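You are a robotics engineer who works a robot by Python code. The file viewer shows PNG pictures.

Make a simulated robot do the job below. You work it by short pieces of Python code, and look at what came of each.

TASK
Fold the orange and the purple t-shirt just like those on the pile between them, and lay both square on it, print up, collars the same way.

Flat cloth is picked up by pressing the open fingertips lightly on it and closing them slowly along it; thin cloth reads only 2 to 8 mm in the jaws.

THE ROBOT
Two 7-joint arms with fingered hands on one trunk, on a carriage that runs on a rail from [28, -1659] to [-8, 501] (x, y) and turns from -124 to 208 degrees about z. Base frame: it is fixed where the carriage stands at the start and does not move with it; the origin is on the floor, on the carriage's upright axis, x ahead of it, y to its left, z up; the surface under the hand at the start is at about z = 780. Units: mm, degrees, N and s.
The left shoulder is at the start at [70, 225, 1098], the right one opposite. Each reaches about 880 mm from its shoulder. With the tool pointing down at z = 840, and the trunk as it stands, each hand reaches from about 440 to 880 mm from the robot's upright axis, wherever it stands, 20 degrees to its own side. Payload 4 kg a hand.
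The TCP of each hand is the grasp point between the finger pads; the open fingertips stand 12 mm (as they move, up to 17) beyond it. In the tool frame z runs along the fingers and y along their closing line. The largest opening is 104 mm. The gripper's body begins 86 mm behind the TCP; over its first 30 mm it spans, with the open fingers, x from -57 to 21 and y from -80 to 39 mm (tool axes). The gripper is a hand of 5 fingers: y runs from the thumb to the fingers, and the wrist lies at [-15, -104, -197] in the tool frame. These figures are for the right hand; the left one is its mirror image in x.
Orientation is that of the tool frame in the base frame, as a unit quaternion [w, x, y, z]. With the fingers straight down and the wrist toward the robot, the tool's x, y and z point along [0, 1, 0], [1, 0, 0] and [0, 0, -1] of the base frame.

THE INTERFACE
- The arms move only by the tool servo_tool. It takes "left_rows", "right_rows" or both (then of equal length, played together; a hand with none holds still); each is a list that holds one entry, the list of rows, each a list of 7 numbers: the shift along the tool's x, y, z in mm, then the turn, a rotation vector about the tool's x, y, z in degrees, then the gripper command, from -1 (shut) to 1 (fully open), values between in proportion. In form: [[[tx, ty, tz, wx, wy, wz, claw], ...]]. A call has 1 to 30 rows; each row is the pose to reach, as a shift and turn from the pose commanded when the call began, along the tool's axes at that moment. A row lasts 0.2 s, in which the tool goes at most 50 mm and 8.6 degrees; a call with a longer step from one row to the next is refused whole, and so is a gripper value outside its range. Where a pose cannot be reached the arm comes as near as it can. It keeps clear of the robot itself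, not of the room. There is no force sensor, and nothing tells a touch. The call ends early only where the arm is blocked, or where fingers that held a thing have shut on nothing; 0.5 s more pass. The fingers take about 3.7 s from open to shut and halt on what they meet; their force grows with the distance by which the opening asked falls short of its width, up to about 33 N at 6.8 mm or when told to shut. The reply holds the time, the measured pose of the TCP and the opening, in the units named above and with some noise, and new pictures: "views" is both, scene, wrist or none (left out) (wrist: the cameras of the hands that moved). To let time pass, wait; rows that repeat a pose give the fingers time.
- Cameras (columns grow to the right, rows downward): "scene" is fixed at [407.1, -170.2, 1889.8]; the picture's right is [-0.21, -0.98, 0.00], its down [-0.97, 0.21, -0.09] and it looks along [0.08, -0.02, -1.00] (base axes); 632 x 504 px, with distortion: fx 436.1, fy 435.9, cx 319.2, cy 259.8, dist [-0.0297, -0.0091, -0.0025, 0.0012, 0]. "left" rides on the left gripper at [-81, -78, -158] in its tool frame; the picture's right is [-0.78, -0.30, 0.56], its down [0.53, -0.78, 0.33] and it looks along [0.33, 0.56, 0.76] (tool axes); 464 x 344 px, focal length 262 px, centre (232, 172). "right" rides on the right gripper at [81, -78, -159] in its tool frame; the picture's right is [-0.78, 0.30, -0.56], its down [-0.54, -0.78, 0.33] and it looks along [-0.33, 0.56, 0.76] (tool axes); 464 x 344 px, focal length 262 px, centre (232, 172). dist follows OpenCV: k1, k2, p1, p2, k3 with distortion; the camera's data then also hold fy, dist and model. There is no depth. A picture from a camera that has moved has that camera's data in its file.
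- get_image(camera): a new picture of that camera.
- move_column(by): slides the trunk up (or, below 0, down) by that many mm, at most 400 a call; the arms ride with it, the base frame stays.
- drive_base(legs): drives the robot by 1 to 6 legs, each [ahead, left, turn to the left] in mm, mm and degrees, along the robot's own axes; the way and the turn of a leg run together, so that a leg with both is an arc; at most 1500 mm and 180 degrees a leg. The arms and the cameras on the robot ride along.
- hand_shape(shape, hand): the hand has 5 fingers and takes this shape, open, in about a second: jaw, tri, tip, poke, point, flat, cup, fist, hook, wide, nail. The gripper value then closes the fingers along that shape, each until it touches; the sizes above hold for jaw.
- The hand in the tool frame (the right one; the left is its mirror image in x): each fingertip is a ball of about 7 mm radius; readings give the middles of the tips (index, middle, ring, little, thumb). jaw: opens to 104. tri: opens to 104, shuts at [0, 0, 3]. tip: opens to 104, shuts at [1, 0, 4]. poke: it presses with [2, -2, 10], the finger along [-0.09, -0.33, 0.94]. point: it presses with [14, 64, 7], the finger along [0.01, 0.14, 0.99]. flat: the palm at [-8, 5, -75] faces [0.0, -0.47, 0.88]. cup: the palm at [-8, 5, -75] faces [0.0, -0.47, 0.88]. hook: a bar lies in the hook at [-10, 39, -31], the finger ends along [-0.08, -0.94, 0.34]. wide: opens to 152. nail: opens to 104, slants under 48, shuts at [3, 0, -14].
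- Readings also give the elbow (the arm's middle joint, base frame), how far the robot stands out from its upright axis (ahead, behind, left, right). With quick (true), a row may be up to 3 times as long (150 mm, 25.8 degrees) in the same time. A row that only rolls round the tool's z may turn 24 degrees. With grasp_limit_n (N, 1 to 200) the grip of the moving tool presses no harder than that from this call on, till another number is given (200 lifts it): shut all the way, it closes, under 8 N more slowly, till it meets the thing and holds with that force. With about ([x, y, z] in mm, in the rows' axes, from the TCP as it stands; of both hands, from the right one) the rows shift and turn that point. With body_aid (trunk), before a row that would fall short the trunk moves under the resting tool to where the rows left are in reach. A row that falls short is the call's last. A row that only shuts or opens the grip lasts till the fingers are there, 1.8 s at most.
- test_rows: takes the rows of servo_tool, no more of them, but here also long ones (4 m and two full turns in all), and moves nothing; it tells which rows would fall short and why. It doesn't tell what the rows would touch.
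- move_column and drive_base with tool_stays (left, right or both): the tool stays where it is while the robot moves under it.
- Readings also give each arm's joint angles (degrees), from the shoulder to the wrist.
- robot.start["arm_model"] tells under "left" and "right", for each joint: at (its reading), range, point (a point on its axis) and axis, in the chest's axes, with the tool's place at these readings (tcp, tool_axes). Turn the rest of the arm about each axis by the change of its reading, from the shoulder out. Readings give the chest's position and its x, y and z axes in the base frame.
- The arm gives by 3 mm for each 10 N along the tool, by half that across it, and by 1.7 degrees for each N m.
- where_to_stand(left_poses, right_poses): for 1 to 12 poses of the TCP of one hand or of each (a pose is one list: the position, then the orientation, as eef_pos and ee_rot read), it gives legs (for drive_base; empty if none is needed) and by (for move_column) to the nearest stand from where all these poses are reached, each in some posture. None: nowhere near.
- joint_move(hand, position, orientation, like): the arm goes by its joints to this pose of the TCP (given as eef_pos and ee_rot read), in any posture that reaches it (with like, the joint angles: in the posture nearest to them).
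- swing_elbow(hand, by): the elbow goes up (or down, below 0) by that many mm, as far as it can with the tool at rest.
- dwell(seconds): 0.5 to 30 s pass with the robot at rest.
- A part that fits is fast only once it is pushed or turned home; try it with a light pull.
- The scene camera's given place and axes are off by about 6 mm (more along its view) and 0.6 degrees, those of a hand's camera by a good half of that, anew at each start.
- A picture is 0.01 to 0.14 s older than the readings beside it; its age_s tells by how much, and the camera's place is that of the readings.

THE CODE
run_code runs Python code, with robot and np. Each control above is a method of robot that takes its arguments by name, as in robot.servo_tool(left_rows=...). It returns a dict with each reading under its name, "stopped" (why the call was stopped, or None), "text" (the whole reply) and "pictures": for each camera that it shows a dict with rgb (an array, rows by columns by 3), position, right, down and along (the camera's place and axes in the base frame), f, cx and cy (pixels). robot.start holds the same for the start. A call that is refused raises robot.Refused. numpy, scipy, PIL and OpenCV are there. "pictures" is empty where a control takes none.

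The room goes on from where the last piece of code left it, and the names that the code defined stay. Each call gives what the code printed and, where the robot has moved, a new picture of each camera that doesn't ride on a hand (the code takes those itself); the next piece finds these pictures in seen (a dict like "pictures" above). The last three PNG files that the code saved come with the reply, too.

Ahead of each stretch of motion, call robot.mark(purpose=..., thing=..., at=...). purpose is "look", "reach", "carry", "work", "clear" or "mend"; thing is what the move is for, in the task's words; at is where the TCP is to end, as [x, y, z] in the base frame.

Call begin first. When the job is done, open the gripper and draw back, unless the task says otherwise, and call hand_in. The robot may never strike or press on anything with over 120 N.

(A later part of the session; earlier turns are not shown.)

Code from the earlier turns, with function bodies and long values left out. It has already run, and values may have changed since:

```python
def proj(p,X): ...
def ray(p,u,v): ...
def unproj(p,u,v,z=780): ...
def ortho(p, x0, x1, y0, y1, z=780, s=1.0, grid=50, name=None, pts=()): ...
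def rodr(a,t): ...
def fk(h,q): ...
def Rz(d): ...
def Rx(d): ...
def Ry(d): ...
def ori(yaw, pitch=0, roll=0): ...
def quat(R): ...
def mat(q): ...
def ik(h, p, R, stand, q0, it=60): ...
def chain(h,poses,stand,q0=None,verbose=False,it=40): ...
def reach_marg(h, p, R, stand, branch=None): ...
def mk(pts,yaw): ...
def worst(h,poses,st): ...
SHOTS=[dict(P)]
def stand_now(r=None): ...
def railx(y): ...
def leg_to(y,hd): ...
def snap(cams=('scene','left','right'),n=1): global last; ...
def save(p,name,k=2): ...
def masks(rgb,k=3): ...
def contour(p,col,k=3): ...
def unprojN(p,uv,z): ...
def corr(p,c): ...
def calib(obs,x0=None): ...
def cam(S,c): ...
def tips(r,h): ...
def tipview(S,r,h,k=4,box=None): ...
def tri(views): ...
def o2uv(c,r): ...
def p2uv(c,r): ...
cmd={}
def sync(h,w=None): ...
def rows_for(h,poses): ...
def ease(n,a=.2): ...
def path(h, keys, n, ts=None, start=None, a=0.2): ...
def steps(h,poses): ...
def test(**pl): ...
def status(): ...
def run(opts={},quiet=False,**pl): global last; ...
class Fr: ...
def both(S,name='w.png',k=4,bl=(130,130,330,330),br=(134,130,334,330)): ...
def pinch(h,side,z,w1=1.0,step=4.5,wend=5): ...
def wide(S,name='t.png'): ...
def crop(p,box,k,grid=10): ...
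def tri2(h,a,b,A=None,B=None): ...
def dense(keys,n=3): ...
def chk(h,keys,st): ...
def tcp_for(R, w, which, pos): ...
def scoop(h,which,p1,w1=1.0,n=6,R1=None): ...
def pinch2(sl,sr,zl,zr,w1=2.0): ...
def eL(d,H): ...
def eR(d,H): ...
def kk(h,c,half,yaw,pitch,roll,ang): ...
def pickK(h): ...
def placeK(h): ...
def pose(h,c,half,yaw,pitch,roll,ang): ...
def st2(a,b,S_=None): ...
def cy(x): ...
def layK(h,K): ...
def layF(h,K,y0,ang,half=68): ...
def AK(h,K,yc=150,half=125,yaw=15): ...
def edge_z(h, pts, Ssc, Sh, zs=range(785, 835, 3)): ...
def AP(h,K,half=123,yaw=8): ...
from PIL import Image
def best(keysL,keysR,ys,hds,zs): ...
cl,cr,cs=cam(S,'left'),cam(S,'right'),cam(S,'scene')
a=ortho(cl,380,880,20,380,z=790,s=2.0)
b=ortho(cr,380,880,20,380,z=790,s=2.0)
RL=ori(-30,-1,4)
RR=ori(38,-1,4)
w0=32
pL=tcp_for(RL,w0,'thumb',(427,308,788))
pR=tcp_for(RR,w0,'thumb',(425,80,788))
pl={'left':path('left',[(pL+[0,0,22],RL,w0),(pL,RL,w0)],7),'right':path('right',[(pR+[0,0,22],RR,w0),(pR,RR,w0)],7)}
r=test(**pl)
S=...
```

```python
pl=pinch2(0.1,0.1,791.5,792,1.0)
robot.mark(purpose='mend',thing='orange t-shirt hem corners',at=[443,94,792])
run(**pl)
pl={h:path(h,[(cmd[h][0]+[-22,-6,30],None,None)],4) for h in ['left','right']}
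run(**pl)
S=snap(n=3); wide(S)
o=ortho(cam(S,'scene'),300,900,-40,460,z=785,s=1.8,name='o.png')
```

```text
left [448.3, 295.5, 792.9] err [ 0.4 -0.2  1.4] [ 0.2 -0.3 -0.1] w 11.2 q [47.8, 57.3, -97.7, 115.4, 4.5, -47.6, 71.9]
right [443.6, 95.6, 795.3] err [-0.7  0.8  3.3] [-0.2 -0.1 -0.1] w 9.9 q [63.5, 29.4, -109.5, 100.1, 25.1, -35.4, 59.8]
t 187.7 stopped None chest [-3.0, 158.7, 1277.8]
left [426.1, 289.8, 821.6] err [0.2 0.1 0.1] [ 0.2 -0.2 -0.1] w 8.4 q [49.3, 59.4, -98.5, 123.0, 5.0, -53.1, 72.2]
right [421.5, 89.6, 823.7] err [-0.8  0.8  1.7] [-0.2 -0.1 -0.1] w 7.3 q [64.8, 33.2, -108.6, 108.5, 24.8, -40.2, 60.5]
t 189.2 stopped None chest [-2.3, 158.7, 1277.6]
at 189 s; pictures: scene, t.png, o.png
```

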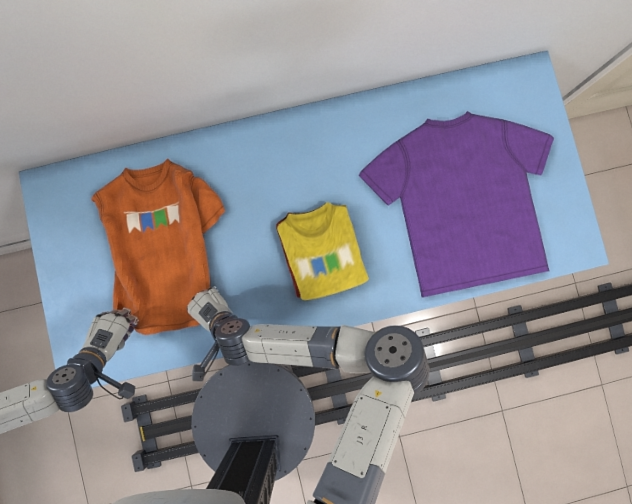

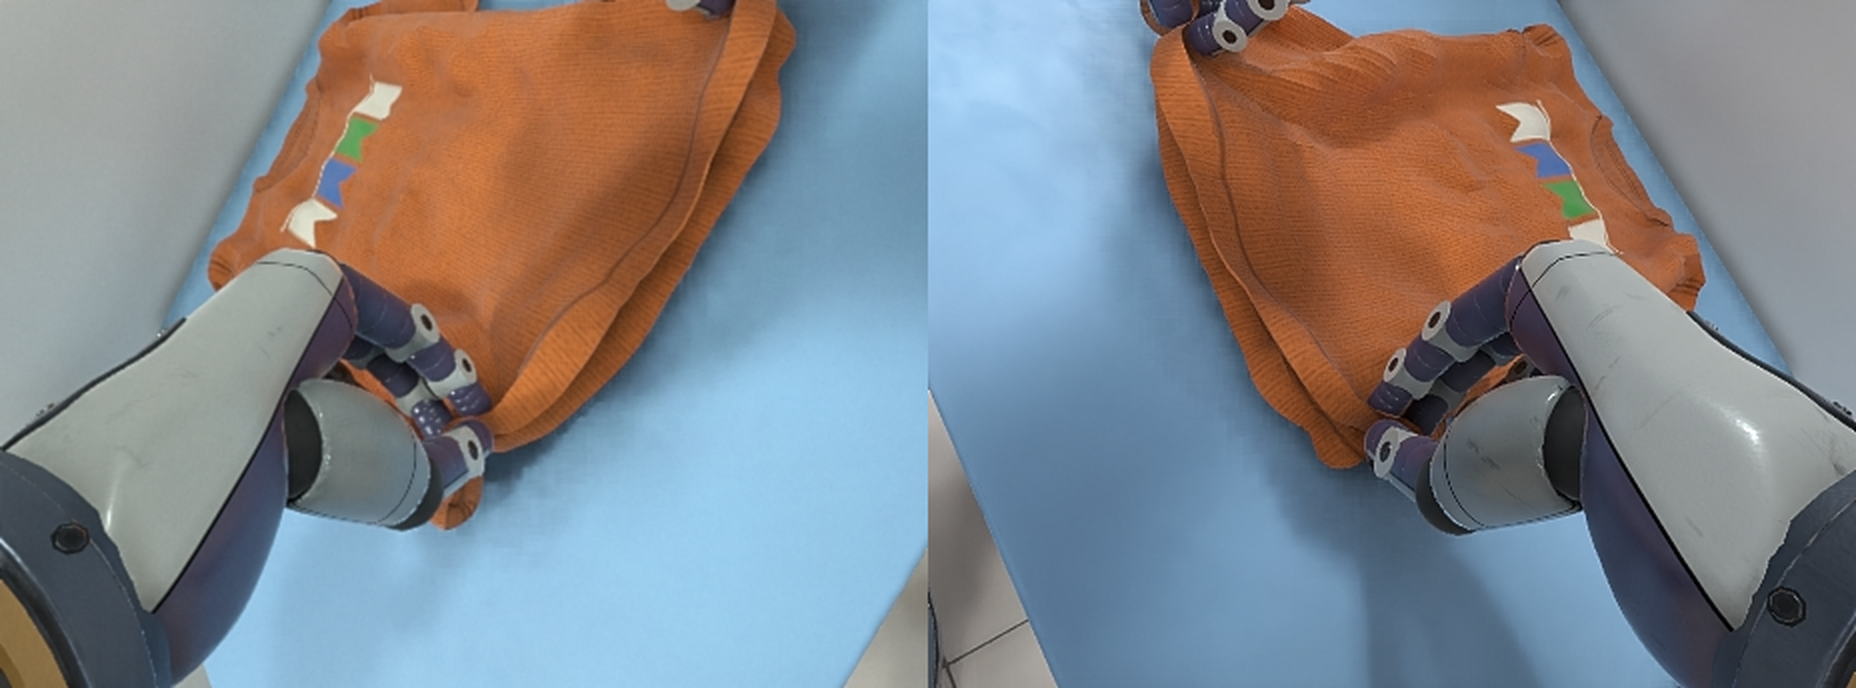

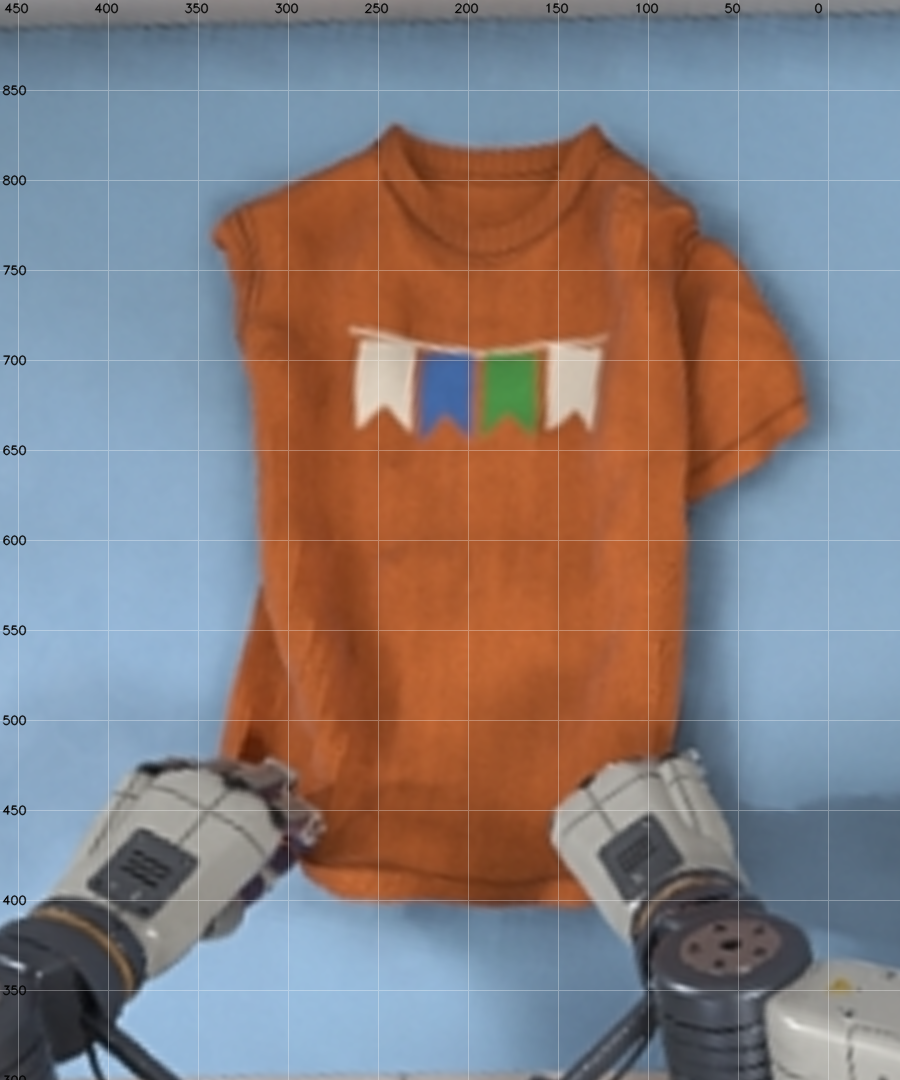

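```python
pl={'left':path('left',[((405,278,880),ori(-26,0,4),None)],6),'right':path('right',[((400,64,880),ori(30,0,4),None)],6)}
r=test(**pl)
if 'short' not in r['text']:
    robot.mark(purpose='mend',thing='orange t-shirt hem corners',at=[400,64,880])
    run(**pl)
    S=snap(n=3); wide(S)
    o=ortho(cam(S,'scene'),300,900,-40,460,z=785,s=1.8,name='o.png')
```

```text
left steps (np.float64(12.3), np.float64(0.8))
right steps (np.float64(13.0), np.float64(1.6))
every row is in reach
left fingertips at the last pose, as now bent (base frame): [[413.0, 266.0, 875.0], [419.0, 282.0, 879.0], [423.0, 299.0, 881.0], [432.0, 312.0, 895.0], [402.0, 277.0, 880.0]]
right fingertips at the last pose, as now bent (base frame): [[406.0, 75.0, 878.0], [414.0, 61.0, 878.0], [419.0, 44.0, 878.0], [429.0, 31.0, 890.0], [396.0, 64.0, 881.0]]
left [404.9, 277.8, 879.8] err [-0.1 -0.2 -0.2] [-0.1 -0.2 -0.2] w 8.4 q [51.8, 60.4, -95.1, 134.0, 11.2, -65.6, 72.6]
right [398.4, 64.7, 881.3] err [-1.6  0.7  1.3] [ 0.2  0.1 -0.1] w 7.3 q [67.7, 40.1, -105.5, 121.8, 26.1, -51.6, 66.8]
t 191.0 stopped None chest [-2.2, 158.7, 1277.8]
at 191 s; pictures: scene, t.png, o.png
```

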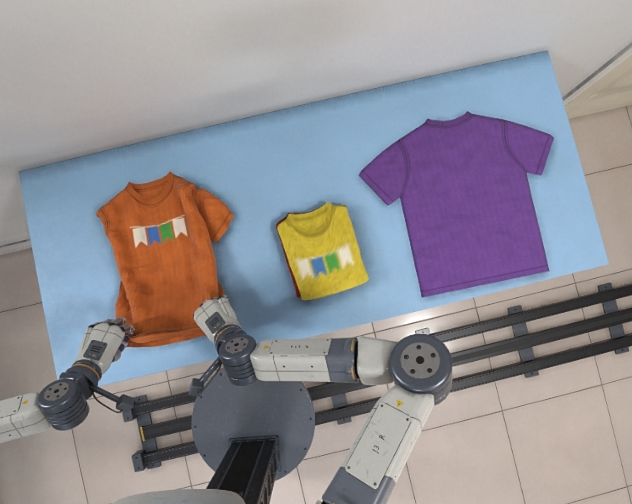

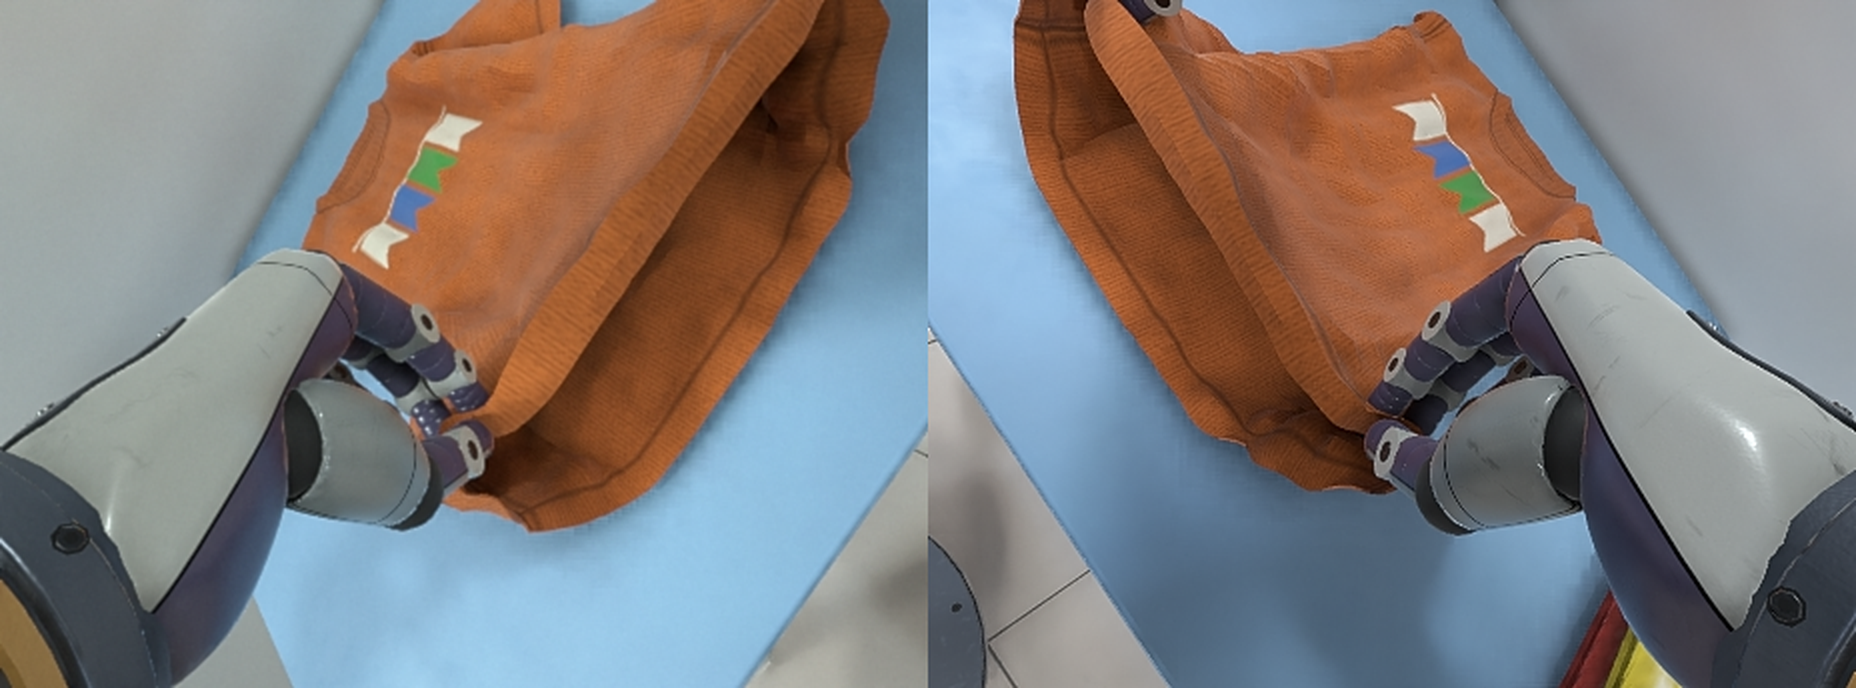

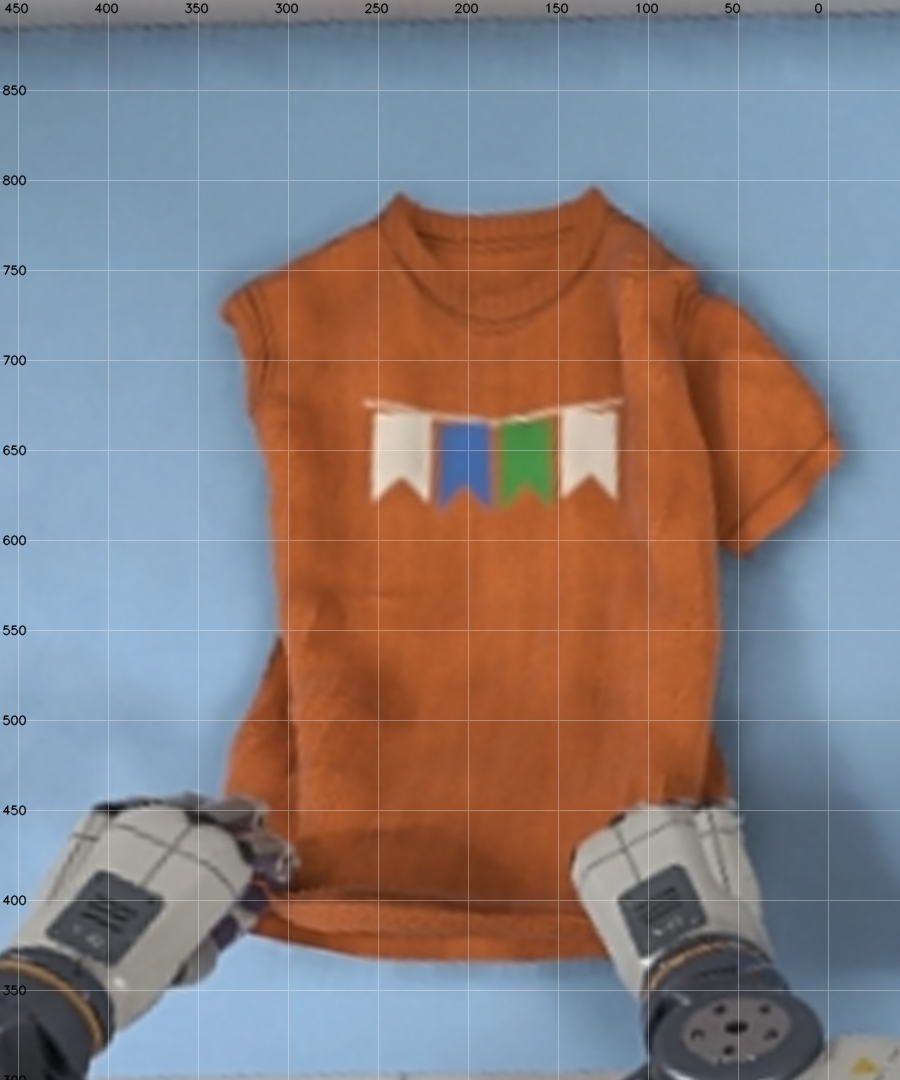

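```python
S=snap(n=6)
cl,cr,cs=cam(S,'left'),cam(S,'right'),cam(S,'scene')
a=crop(S['left'],(200,170,340,290),5); b=crop(S['right'],(20,0,160,120),5)
Image.fromarray(np.hstack([a,b])).save('a.png')
a=crop(S['left'],(330,0,464,120),5); b=crop(S['right'],(120,160,254,280),5)
Image.fromarray(np.hstack([a,b])).save('b.png')
```

```text
at 191 s; pictures: a.png, b.png
```

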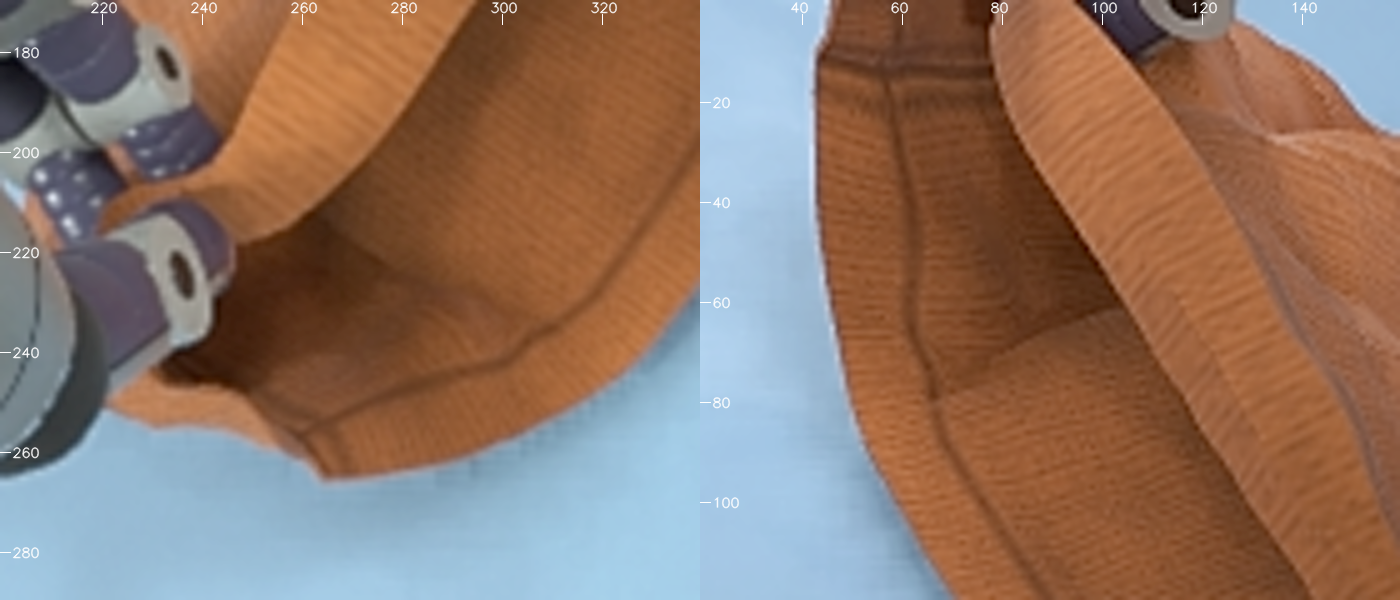

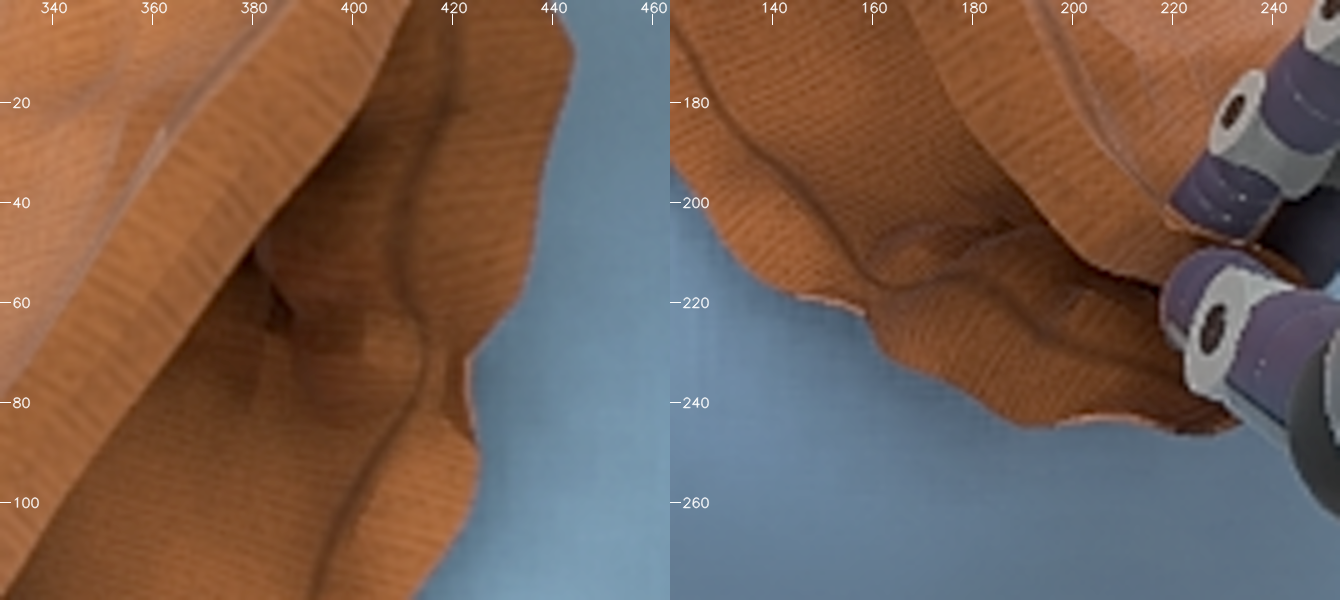

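```python
print('seam edge',st2((264,265),(43,12)),'seam stitch',st2((260,257),(57,13)))
print('kink',st2((308,236),(66,80)))
print('kink r',st2((423,72),(159,223)), st2((414,72),(162,217)))
print(st2((434,60),(165,230)),st2((444,10),(190,245)))
for p in [(308,236),(350,175),(394,115),(414,72)]:
    print(p,[np.round(unproj(cl,p[0],p[1],z)[:2]).tolist() for z in (783,795,810)])
```

```text
seam edge (array([383.7, 302.1, 831.8]), np.float64(1.7)) seam stitch (array([392.9, 300.2, 831.2]), np.float64(1.9))
kink (array([385.3, 266.6, 783.5]), np.float64(2.6))
kink r (array([379.7,  91.7, 796.1]), np.float64(1.7)) (array([384.6,  95. , 799.1]), np.float64(2.5))
(array([377.3,  83. , 801.7]), np.float64(1.9)) (array([380. ,  61. , 829.6]), np.float64(2.5))
(308, 236) [[387.0, 267.0], [382.0, 265.0], [376.0, 263.0]]
(350, 175) [[387.0, 196.0], [382.0, 197.0], [376.0, 199.0]]
(394, 115) [[385.0, 129.0], [380.0, 134.0], [375.0, 140.0]]
(414, 72) [[392.0, 86.0], [387.0, 93.0], [381.0, 101.0]]
at 191 s; pictures: none, as the robot has not moved
```

```python
for pt in (-5,-12,-18,-25):
    print(pt,chk('left',[((380,256,806),(-20,pt,4))],(0,159,-8,1278)),chk('right',[((378,30,806),(30,pt,4))],(0,159,-8,1278)))
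pl={'left':path('left',[((390,263,842),ori(-23,-8,4),None),((381,256,806),ori(-20,-15,4),None)],7),'right':path('right',[((387,41,842),ori(30,-8,4),None),((379,31,806),ori(30,-15,4),None)],7)}
r=test(**pl)
if 'short' not in r['text']:
    robot.mark(purpose='mend',thing='orange t-shirt hem corners',at=[379,31,806])
    run(**pl)
    S=snap(n=3); wide(S)
    o=ortho(cam(S,'scene'),300,900,-80,420,z=785,s=1.8,name='o.png')
```

```text
-5 18 27
-12 18 27
-18 20 28
-25 22 30
left steps (np.float64(13.6), np.float64(2.7))
right steps (np.float64(14.3), np.float64(2.6))
every row is in reach
left fingertips at the last pose, as now bent (base frame): [[391.0, 245.0, 805.0], [394.0, 262.0, 807.0], [397.0, 279.0, 809.0], [400.0, 294.0, 823.0], [379.0, 255.0, 805.0]]
right fingertips at the last pose, as now bent (base frame): [[385.0, 42.0, 807.0], [393.0, 28.0, 807.0], [398.0, 11.0, 806.0], [405.0, -3.0, 818.0], [375.0, 31.0, 807.0]]
left [380.8, 255.4, 806.2] err [-0.2 -0.6  0.2] [ 0.3 -0.4 -0.2] w 8.1 q [33.5, 51.7, -99.4, 124.4, -28.2, -70.8, 93.5]
right [377.7, 31.8, 807.9] err [-1.3  0.8  1.9] [ 0.  -0.2 -0.3] w 7.3 q [43.8, 49.5, -99.7, 116.5, -16.5, -36.2, 80.7]
t 193.0 stopped None chest [-2.6, 158.5, 1277.6]
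at 193 s; pictures: scene, t.png, o.png
```

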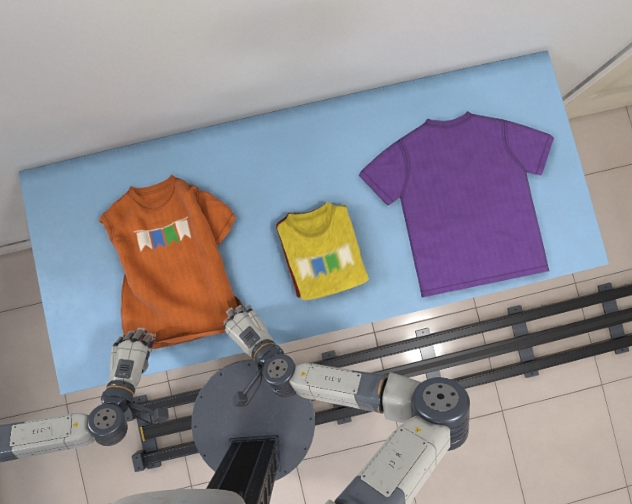

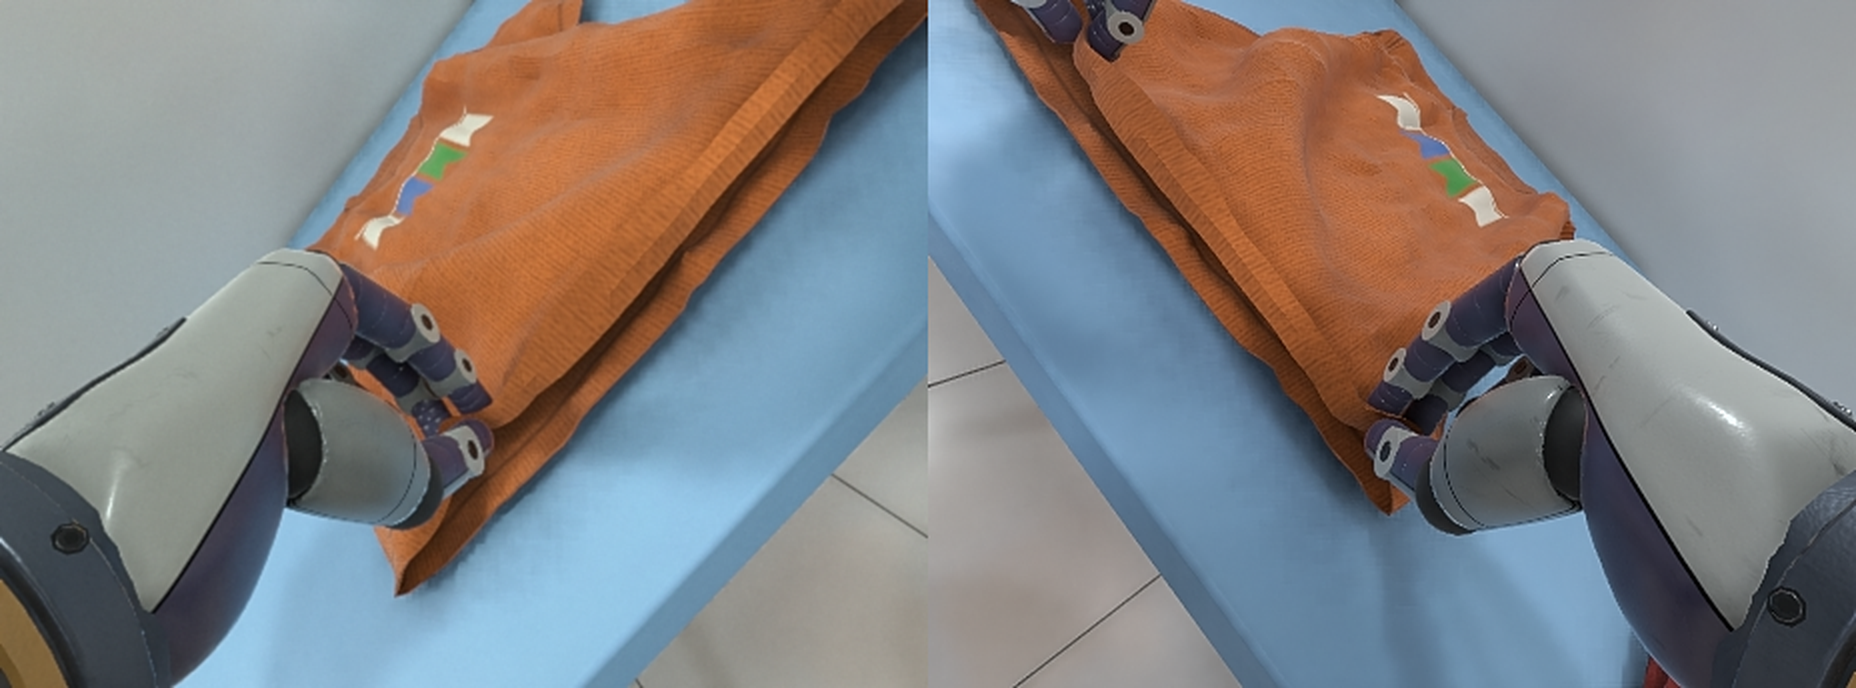

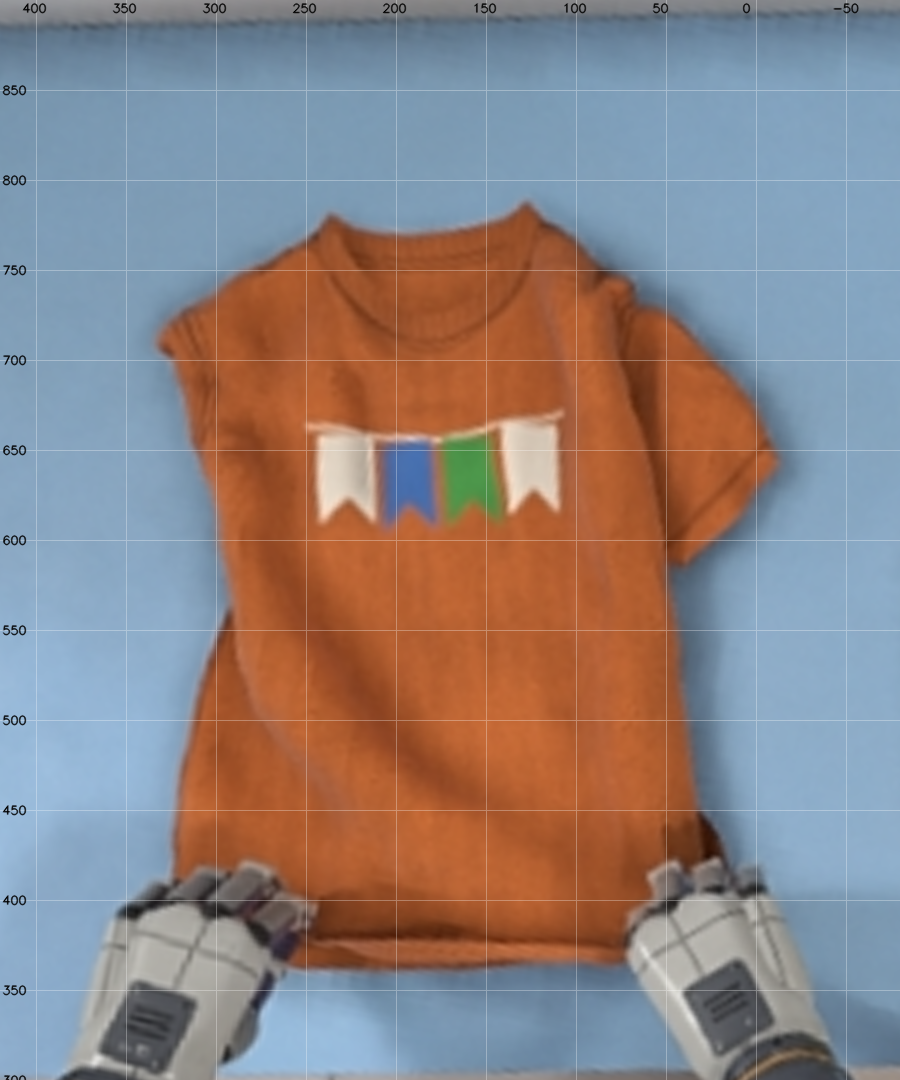

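```python
robot.mark(purpose='clear',thing='orange t-shirt',at=[385,45,880])
pl={}
for h in ['left','right']:
    p,R,w=cmd[h]; d=R[:,1].copy(); d[2]=0; d/=np.linalg.norm(d)
    pl[h]=path(h,[(p-d*6+[0,0,3],R,22),(p-d*12+[0,0,22],R,36),(p-d*8+[0,0,62],R,42)],7)
run(**pl)
S=snap(n=4); wide(S)
o=ortho(cam(S,'scene'),300,900,-80,420,z=785,s=1.8,name='o.png')
kL=[((745,90,792),(-78,-2,3)),((745,20,1160),(-80,0,3)),((745,200,980),(-80,0,3)),((745,380,803),(-80,-20,3))]
kR=[((383,70,792),(90,-2,3)),((383,20,1160),(90,0,3)),((383,200,980),(90,0,3)),((383,380,803),(90,20,3))]
res=best(kL,kR,(250,320,390,460),(-20,-30,-40),(1100,1180,1260))
for r_ in res[:10]: print(r_)
```

```text
left [374.1, 258.5, 867.9] err [ 0.6 -0.2 -0.1] [ 0.3 -0.4 -0.2] w 42.9 q [37.8, 55.7, -99.2, 135.9, -22.9, -76.6, 88.7]
right [370.7, 27.5, 869.2] err [-1.4  0.5  1.2] [ 0.  -0.2 -0.3] w 42.0 q [51.2, 54.3, -101.4, 127.3, -7.8, -41.2, 76.4]
t 195.3 stopped None chest [-2.2, 158.6, 1277.3]
(-25, -25, -5, 250, -20, 1180)
(-26, -26, -18, 250, -20, 1260)
(-39, -39, -9, 390, -40, 1260)
(-47, -47, -6, 250, -20, 1100)
(-99, -99, -5, 320, -30, 1260)
(-102, -102, 3, 320, -30, 1180)
(-109, -109, 12, 320, -20, 1100)
(-109, -109, 8, 390, -30, 1100)
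(-110, -110, -26, 460, -40, 1100)
(-112, -112, 14, 320, -20, 1180)
at 195 s; pictures: scene, t.png, o.png
```

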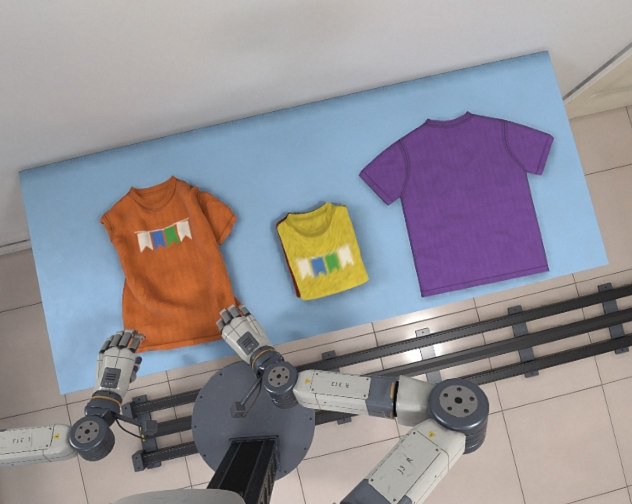

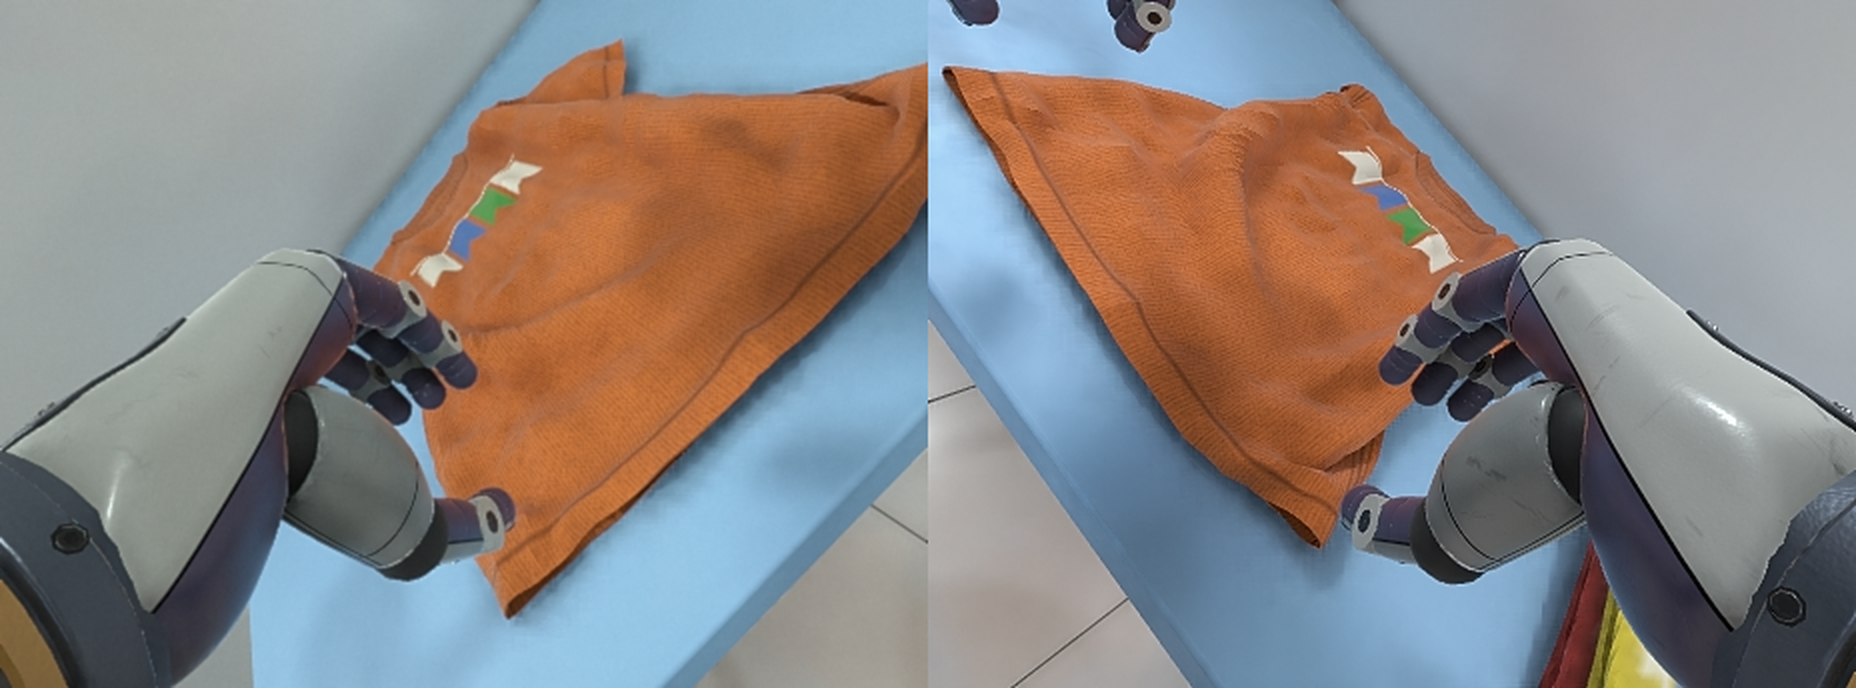

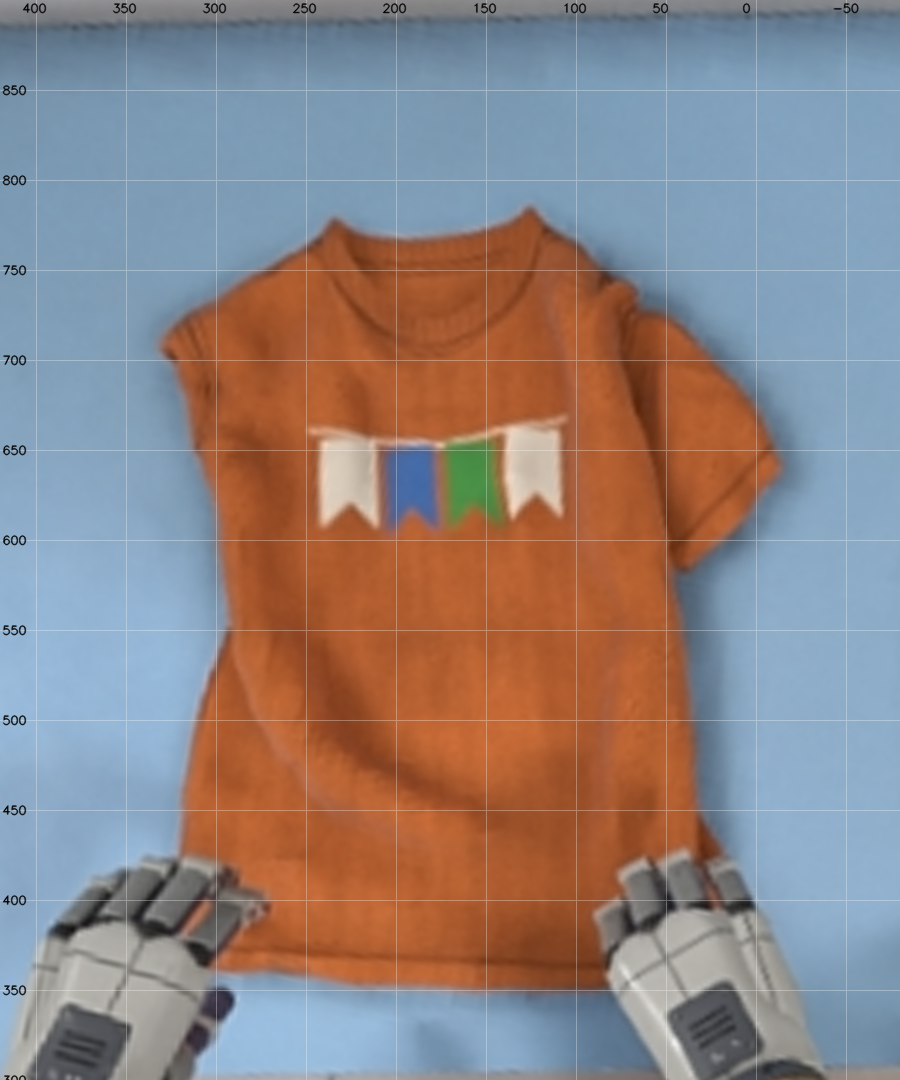

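```python
cl,cr,cs=cam(S,'left'),cam(S,'right'),cam(S,'scene')
print('Lcorner',st2((255,309),(8,34)),unproj(cl,255,309,784),'Rcorner',unproj(cr,196,274,784))
for st in [(0,215,-23,1098),(0,250,-20,1180),(0,300,-25,1150),(0,350,-30,1150)]:
    print(st,[chk('left',[k],st) for k in kL],[chk('right',[k],st) for k in kR])
```

```text
Lcorner (array([360.9, 317.6, 786.3]), np.float64(2.5)) [360.97966488 318.40552795 784.        ] Rcorner [370.91005693   6.54774857 784.        ]
(0, 215, -23, 1098) [42, -89, 27, 34] [33, 18, 28, -116]
(0, 250, -20, 1180) [13, -25, 34, 40] [35, 21, 33, -5]
(0, 300, -25, 1150) [24, -76, 33, 43] [31, 17, 31, 5]
(0, 350, -30, 1150) [20, -118, 34, 47] [28, 14, 29, 7]
at 195 s; pictures: none, as the robot has not moved
```

```python
S0={'scene':robot.start['pictures']['scene']}
o=ortho(cam(S0,'scene'),300,900,-120,520,z=785,s=1.6,name='o.png')
```

```text
at 195 s; pictures: o.png
```

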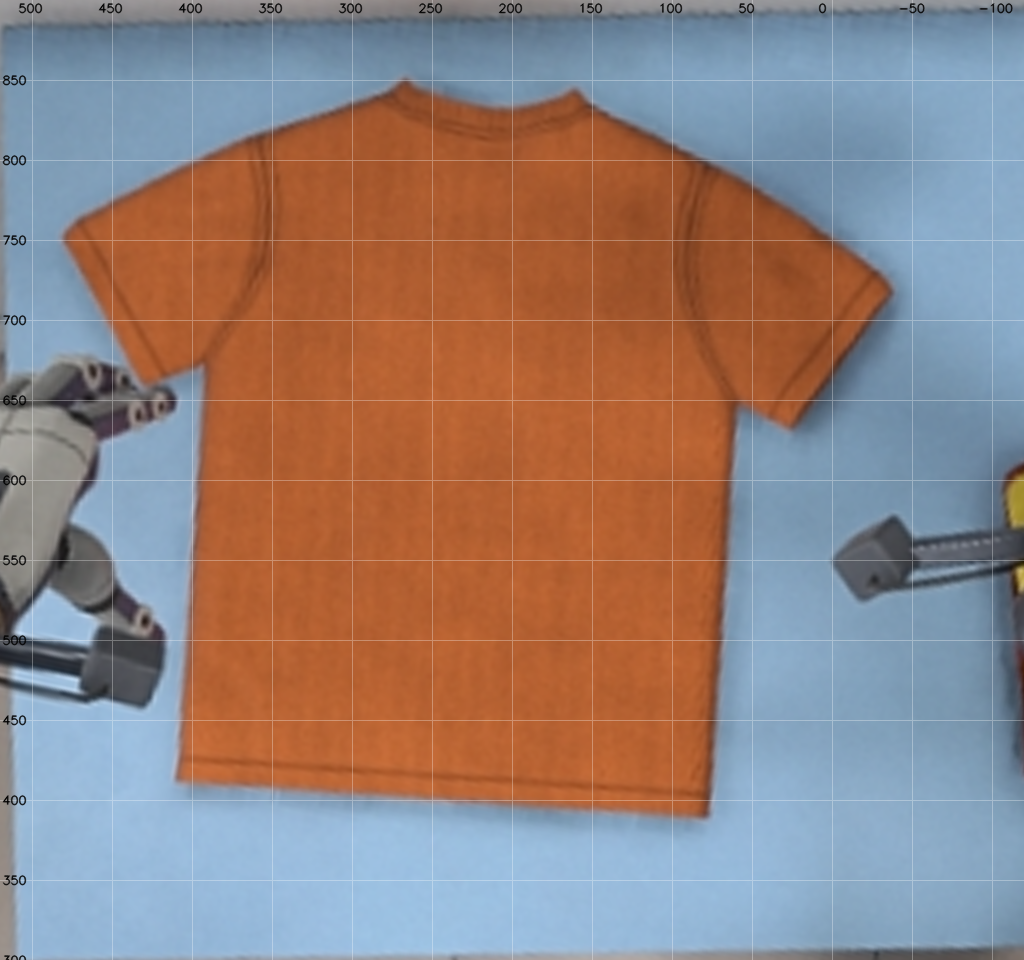

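```python
kL=[((745,90,792),(-78,-2,3)),((742,40,1150),(-78,-25,15)),((742,220,970),(-78,-25,10)),((742,390,803),(-78,-25,3))]
kR=[((372,77,792),(90,-2,3)),((369,40,1150),(90,0,3)),((369,220,970),(90,8,3)),((369,390,803),(85,15,3))]
res=best(kL,kR,(230,270,310,350),(-15,-22,-29),(1120,1170,1220))
for r_ in res[:10]: print(r_)
st=(0,)+res[0][3:]
print(st,[chk('left',[k],st) for k in kL],[chk('right',[k],st) for k in kR])
```

```text
(11, 24, 11, 350, -29, 1120)
(8, 8, 12, 310, -22, 1120)
(7, 18, 7, 230, -15, 1120)
(6, 31, 6, 270, -22, 1120)
(6, 18, 6, 270, -22, 1170)
(5, 37, 5, 310, -29, 1120)
(5, 29, 5, 310, -29, 1170)
(4, 4, 6, 310, -29, 1220)
(-2, -2, 11, 350, -29, 1170)
(-6, -6, 7, 230, -15, 1170)
(0, 350, -29, 1120) [24, 35, 52, 47] [28, 15, 29, 11]
at 195 s; pictures: none, as the robot has not moved
```

```python
def pre(pos,R,y,hd,z):
    # where the tool must be now so that it is at (pos,R) once the robot stands at (y,hd,z)
    s=stand_now(); T=Rz(s[2]-hd); c1=np.array([railx(y),y,z]); c0=np.array([s[0],s[1],s[3]])
    return c0+T@(np.array(pos,float)-c1), T@R
goal=(350,-29,1120)
a=pre((735,100,875),ori(-78,-2,3),*goal); b=pre((372,77,865),ori(90,-2,3),*goal)
print(a[0],b[0])
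pl={'left':path('left',[(a[0],a[1],40)],13),'right':path('right',[(b[0],b[1],40)],13)}
r=test(**pl)
if 'short' not in r['text']:
    robot.mark(purpose='reach',thing='orange t-shirt',at=[735,100,875])
    run(**pl)
    last=robot.drive_base(legs=[leg_to(350,-29)]); print(stand_now(),last['stopped'])
    last=robot.move_column(by=float(1120-stand_now()[3])); sync('left',40); sync('right',40); status()
    S=snap(n=4); wide(S)
    o=ortho(cam(S,'scene'),300,900,-80,420,z=785,s=1.8,name='o.png')
```

```text
[ 778.81913742  187.31713647 1032.3       ] [ 447.54341955   37.13591677 1022.3       ]
left steps (np.float64(39.8), np.float64(3.6))
right steps (np.float64(15.5), np.float64(7.3))
every row is in reach
left fingertips at the last pose, as now bent (base frame): [[789.0, 161.0, 1030.0], [803.0, 170.0, 1031.0], [816.0, 179.0, 1035.0], [830.0, 186.0, 1049.0], [763.0, 212.0, 1029.0]]
right fingertips at the last pose, as now bent (base frame): [[431.0, 61.0, 1021.0], [447.0, 68.0, 1020.0], [463.0, 74.0, 1023.0], [477.0, 81.0, 1034.0], [456.0, 12.0, 1020.0]]
left [778.5, 187.3, 1033.7] err [-0.3 -0.   1.4] [ 0.  0. -0.] w 39.8 q [84.2, 20.3, -86.1, 41.6, 103.9, -52.1, -35.7]
right [447.0, 38.1, 1024.0] err [-0.5  1.   1.7] [ 0.1 -0.1 -0.3] w 42.0 q [88.3, 34.9, -98.0, 94.2, 125.8, -66.2, -69.4]
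t 199.9 stopped None chest [-2.3, 158.7, 1277.4]
(-5.6, 345.2, np.float64(-29.500396529109175), 1277.4) None
left [732.0, 89.8, 876.9] err [0. 0. 0.] [0. 0. 0.] w 39.8 q [84.0, 20.5, -86.0, 41.9, 103.5, -52.0, -35.5]
right [368.2, 71.3, 867.2] err [0. 0. 0.] [0. 0. 0.] w 42.0 q [88.2, 34.9, -97.9, 94.4, 125.6, -66.1, -69.1]
t 204.8 stopped None chest [-6.2, 346.2, 1120.6]
at 205 s; pictures: scene, t.png, o.png
```

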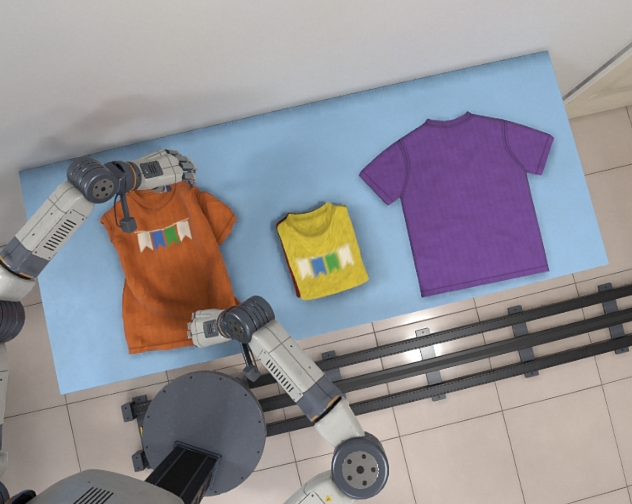

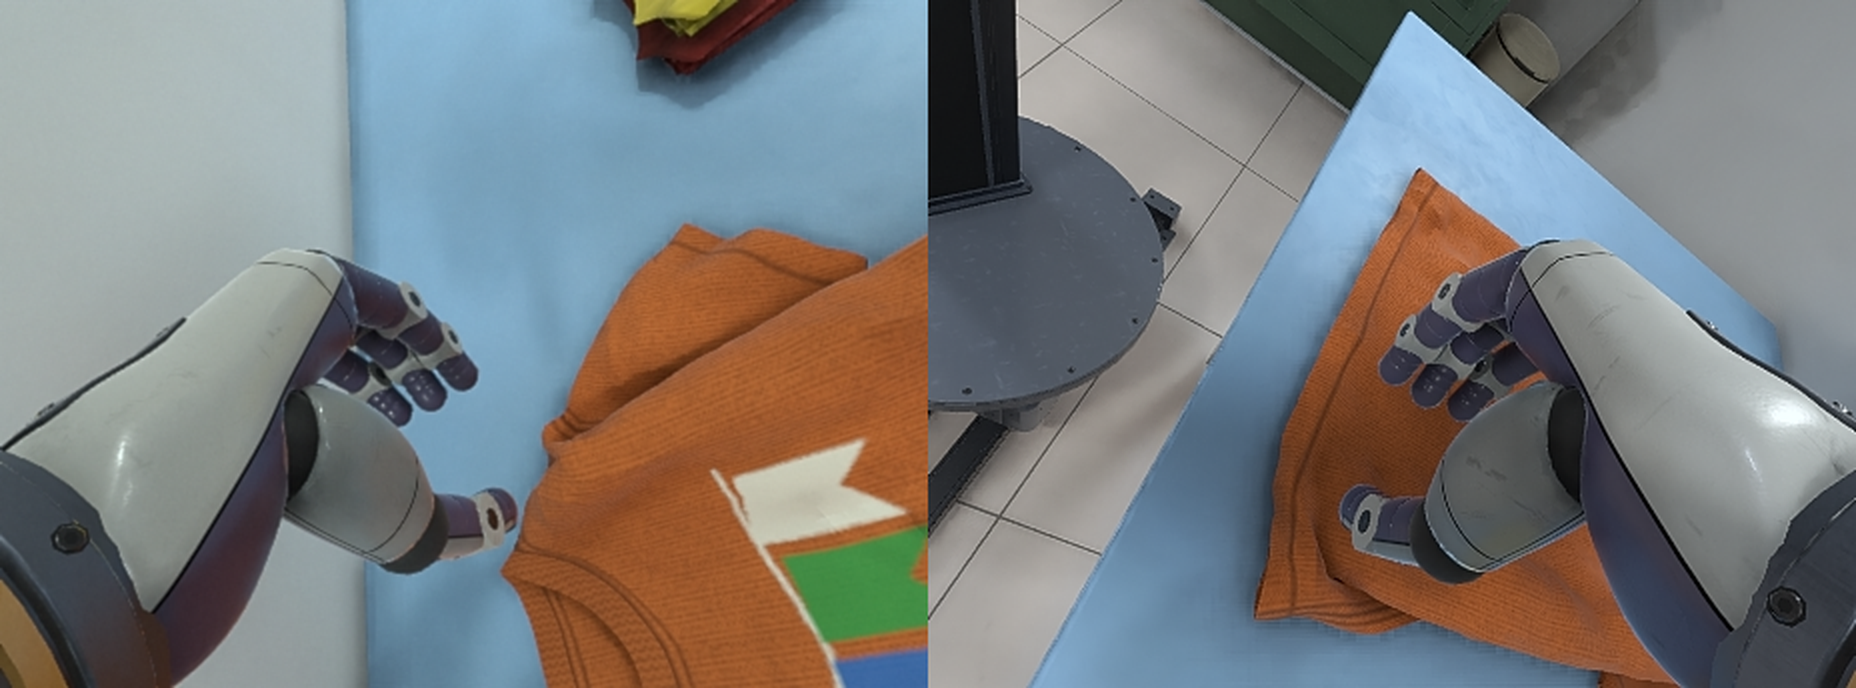

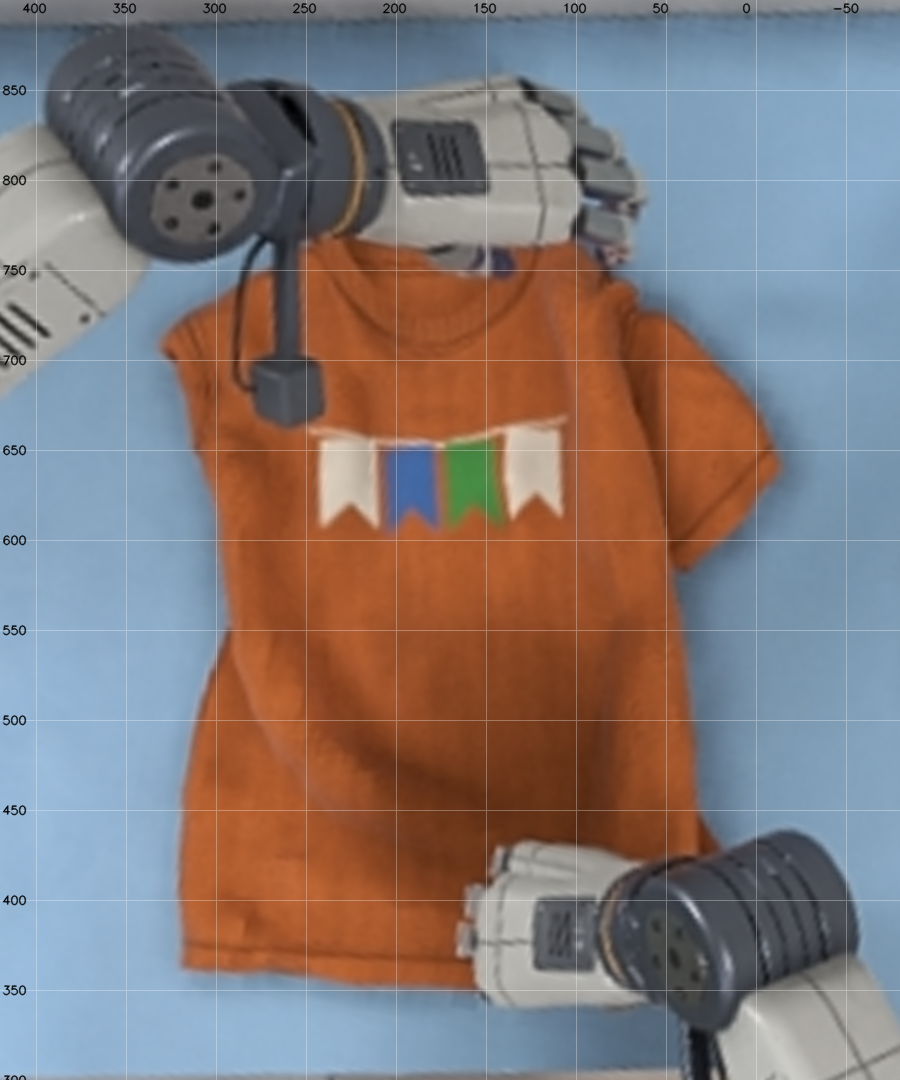

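```python
S=snap(n=8)
cl,cr,cs=cam(S,'left'),cam(S,'right'),cam(S,'scene')
Image.fromarray(crop(S['left'],(235,130,435,330),5)).save('a.png')
Sp=SHOTS[-3]; csp=cam(Sp,'scene')
Image.fromarray(crop(Sp['scene'],(160,165,240,245),12,grid=5)).save('b.png')
```

```text
at 205 s; pictures: a.png, b.png
```

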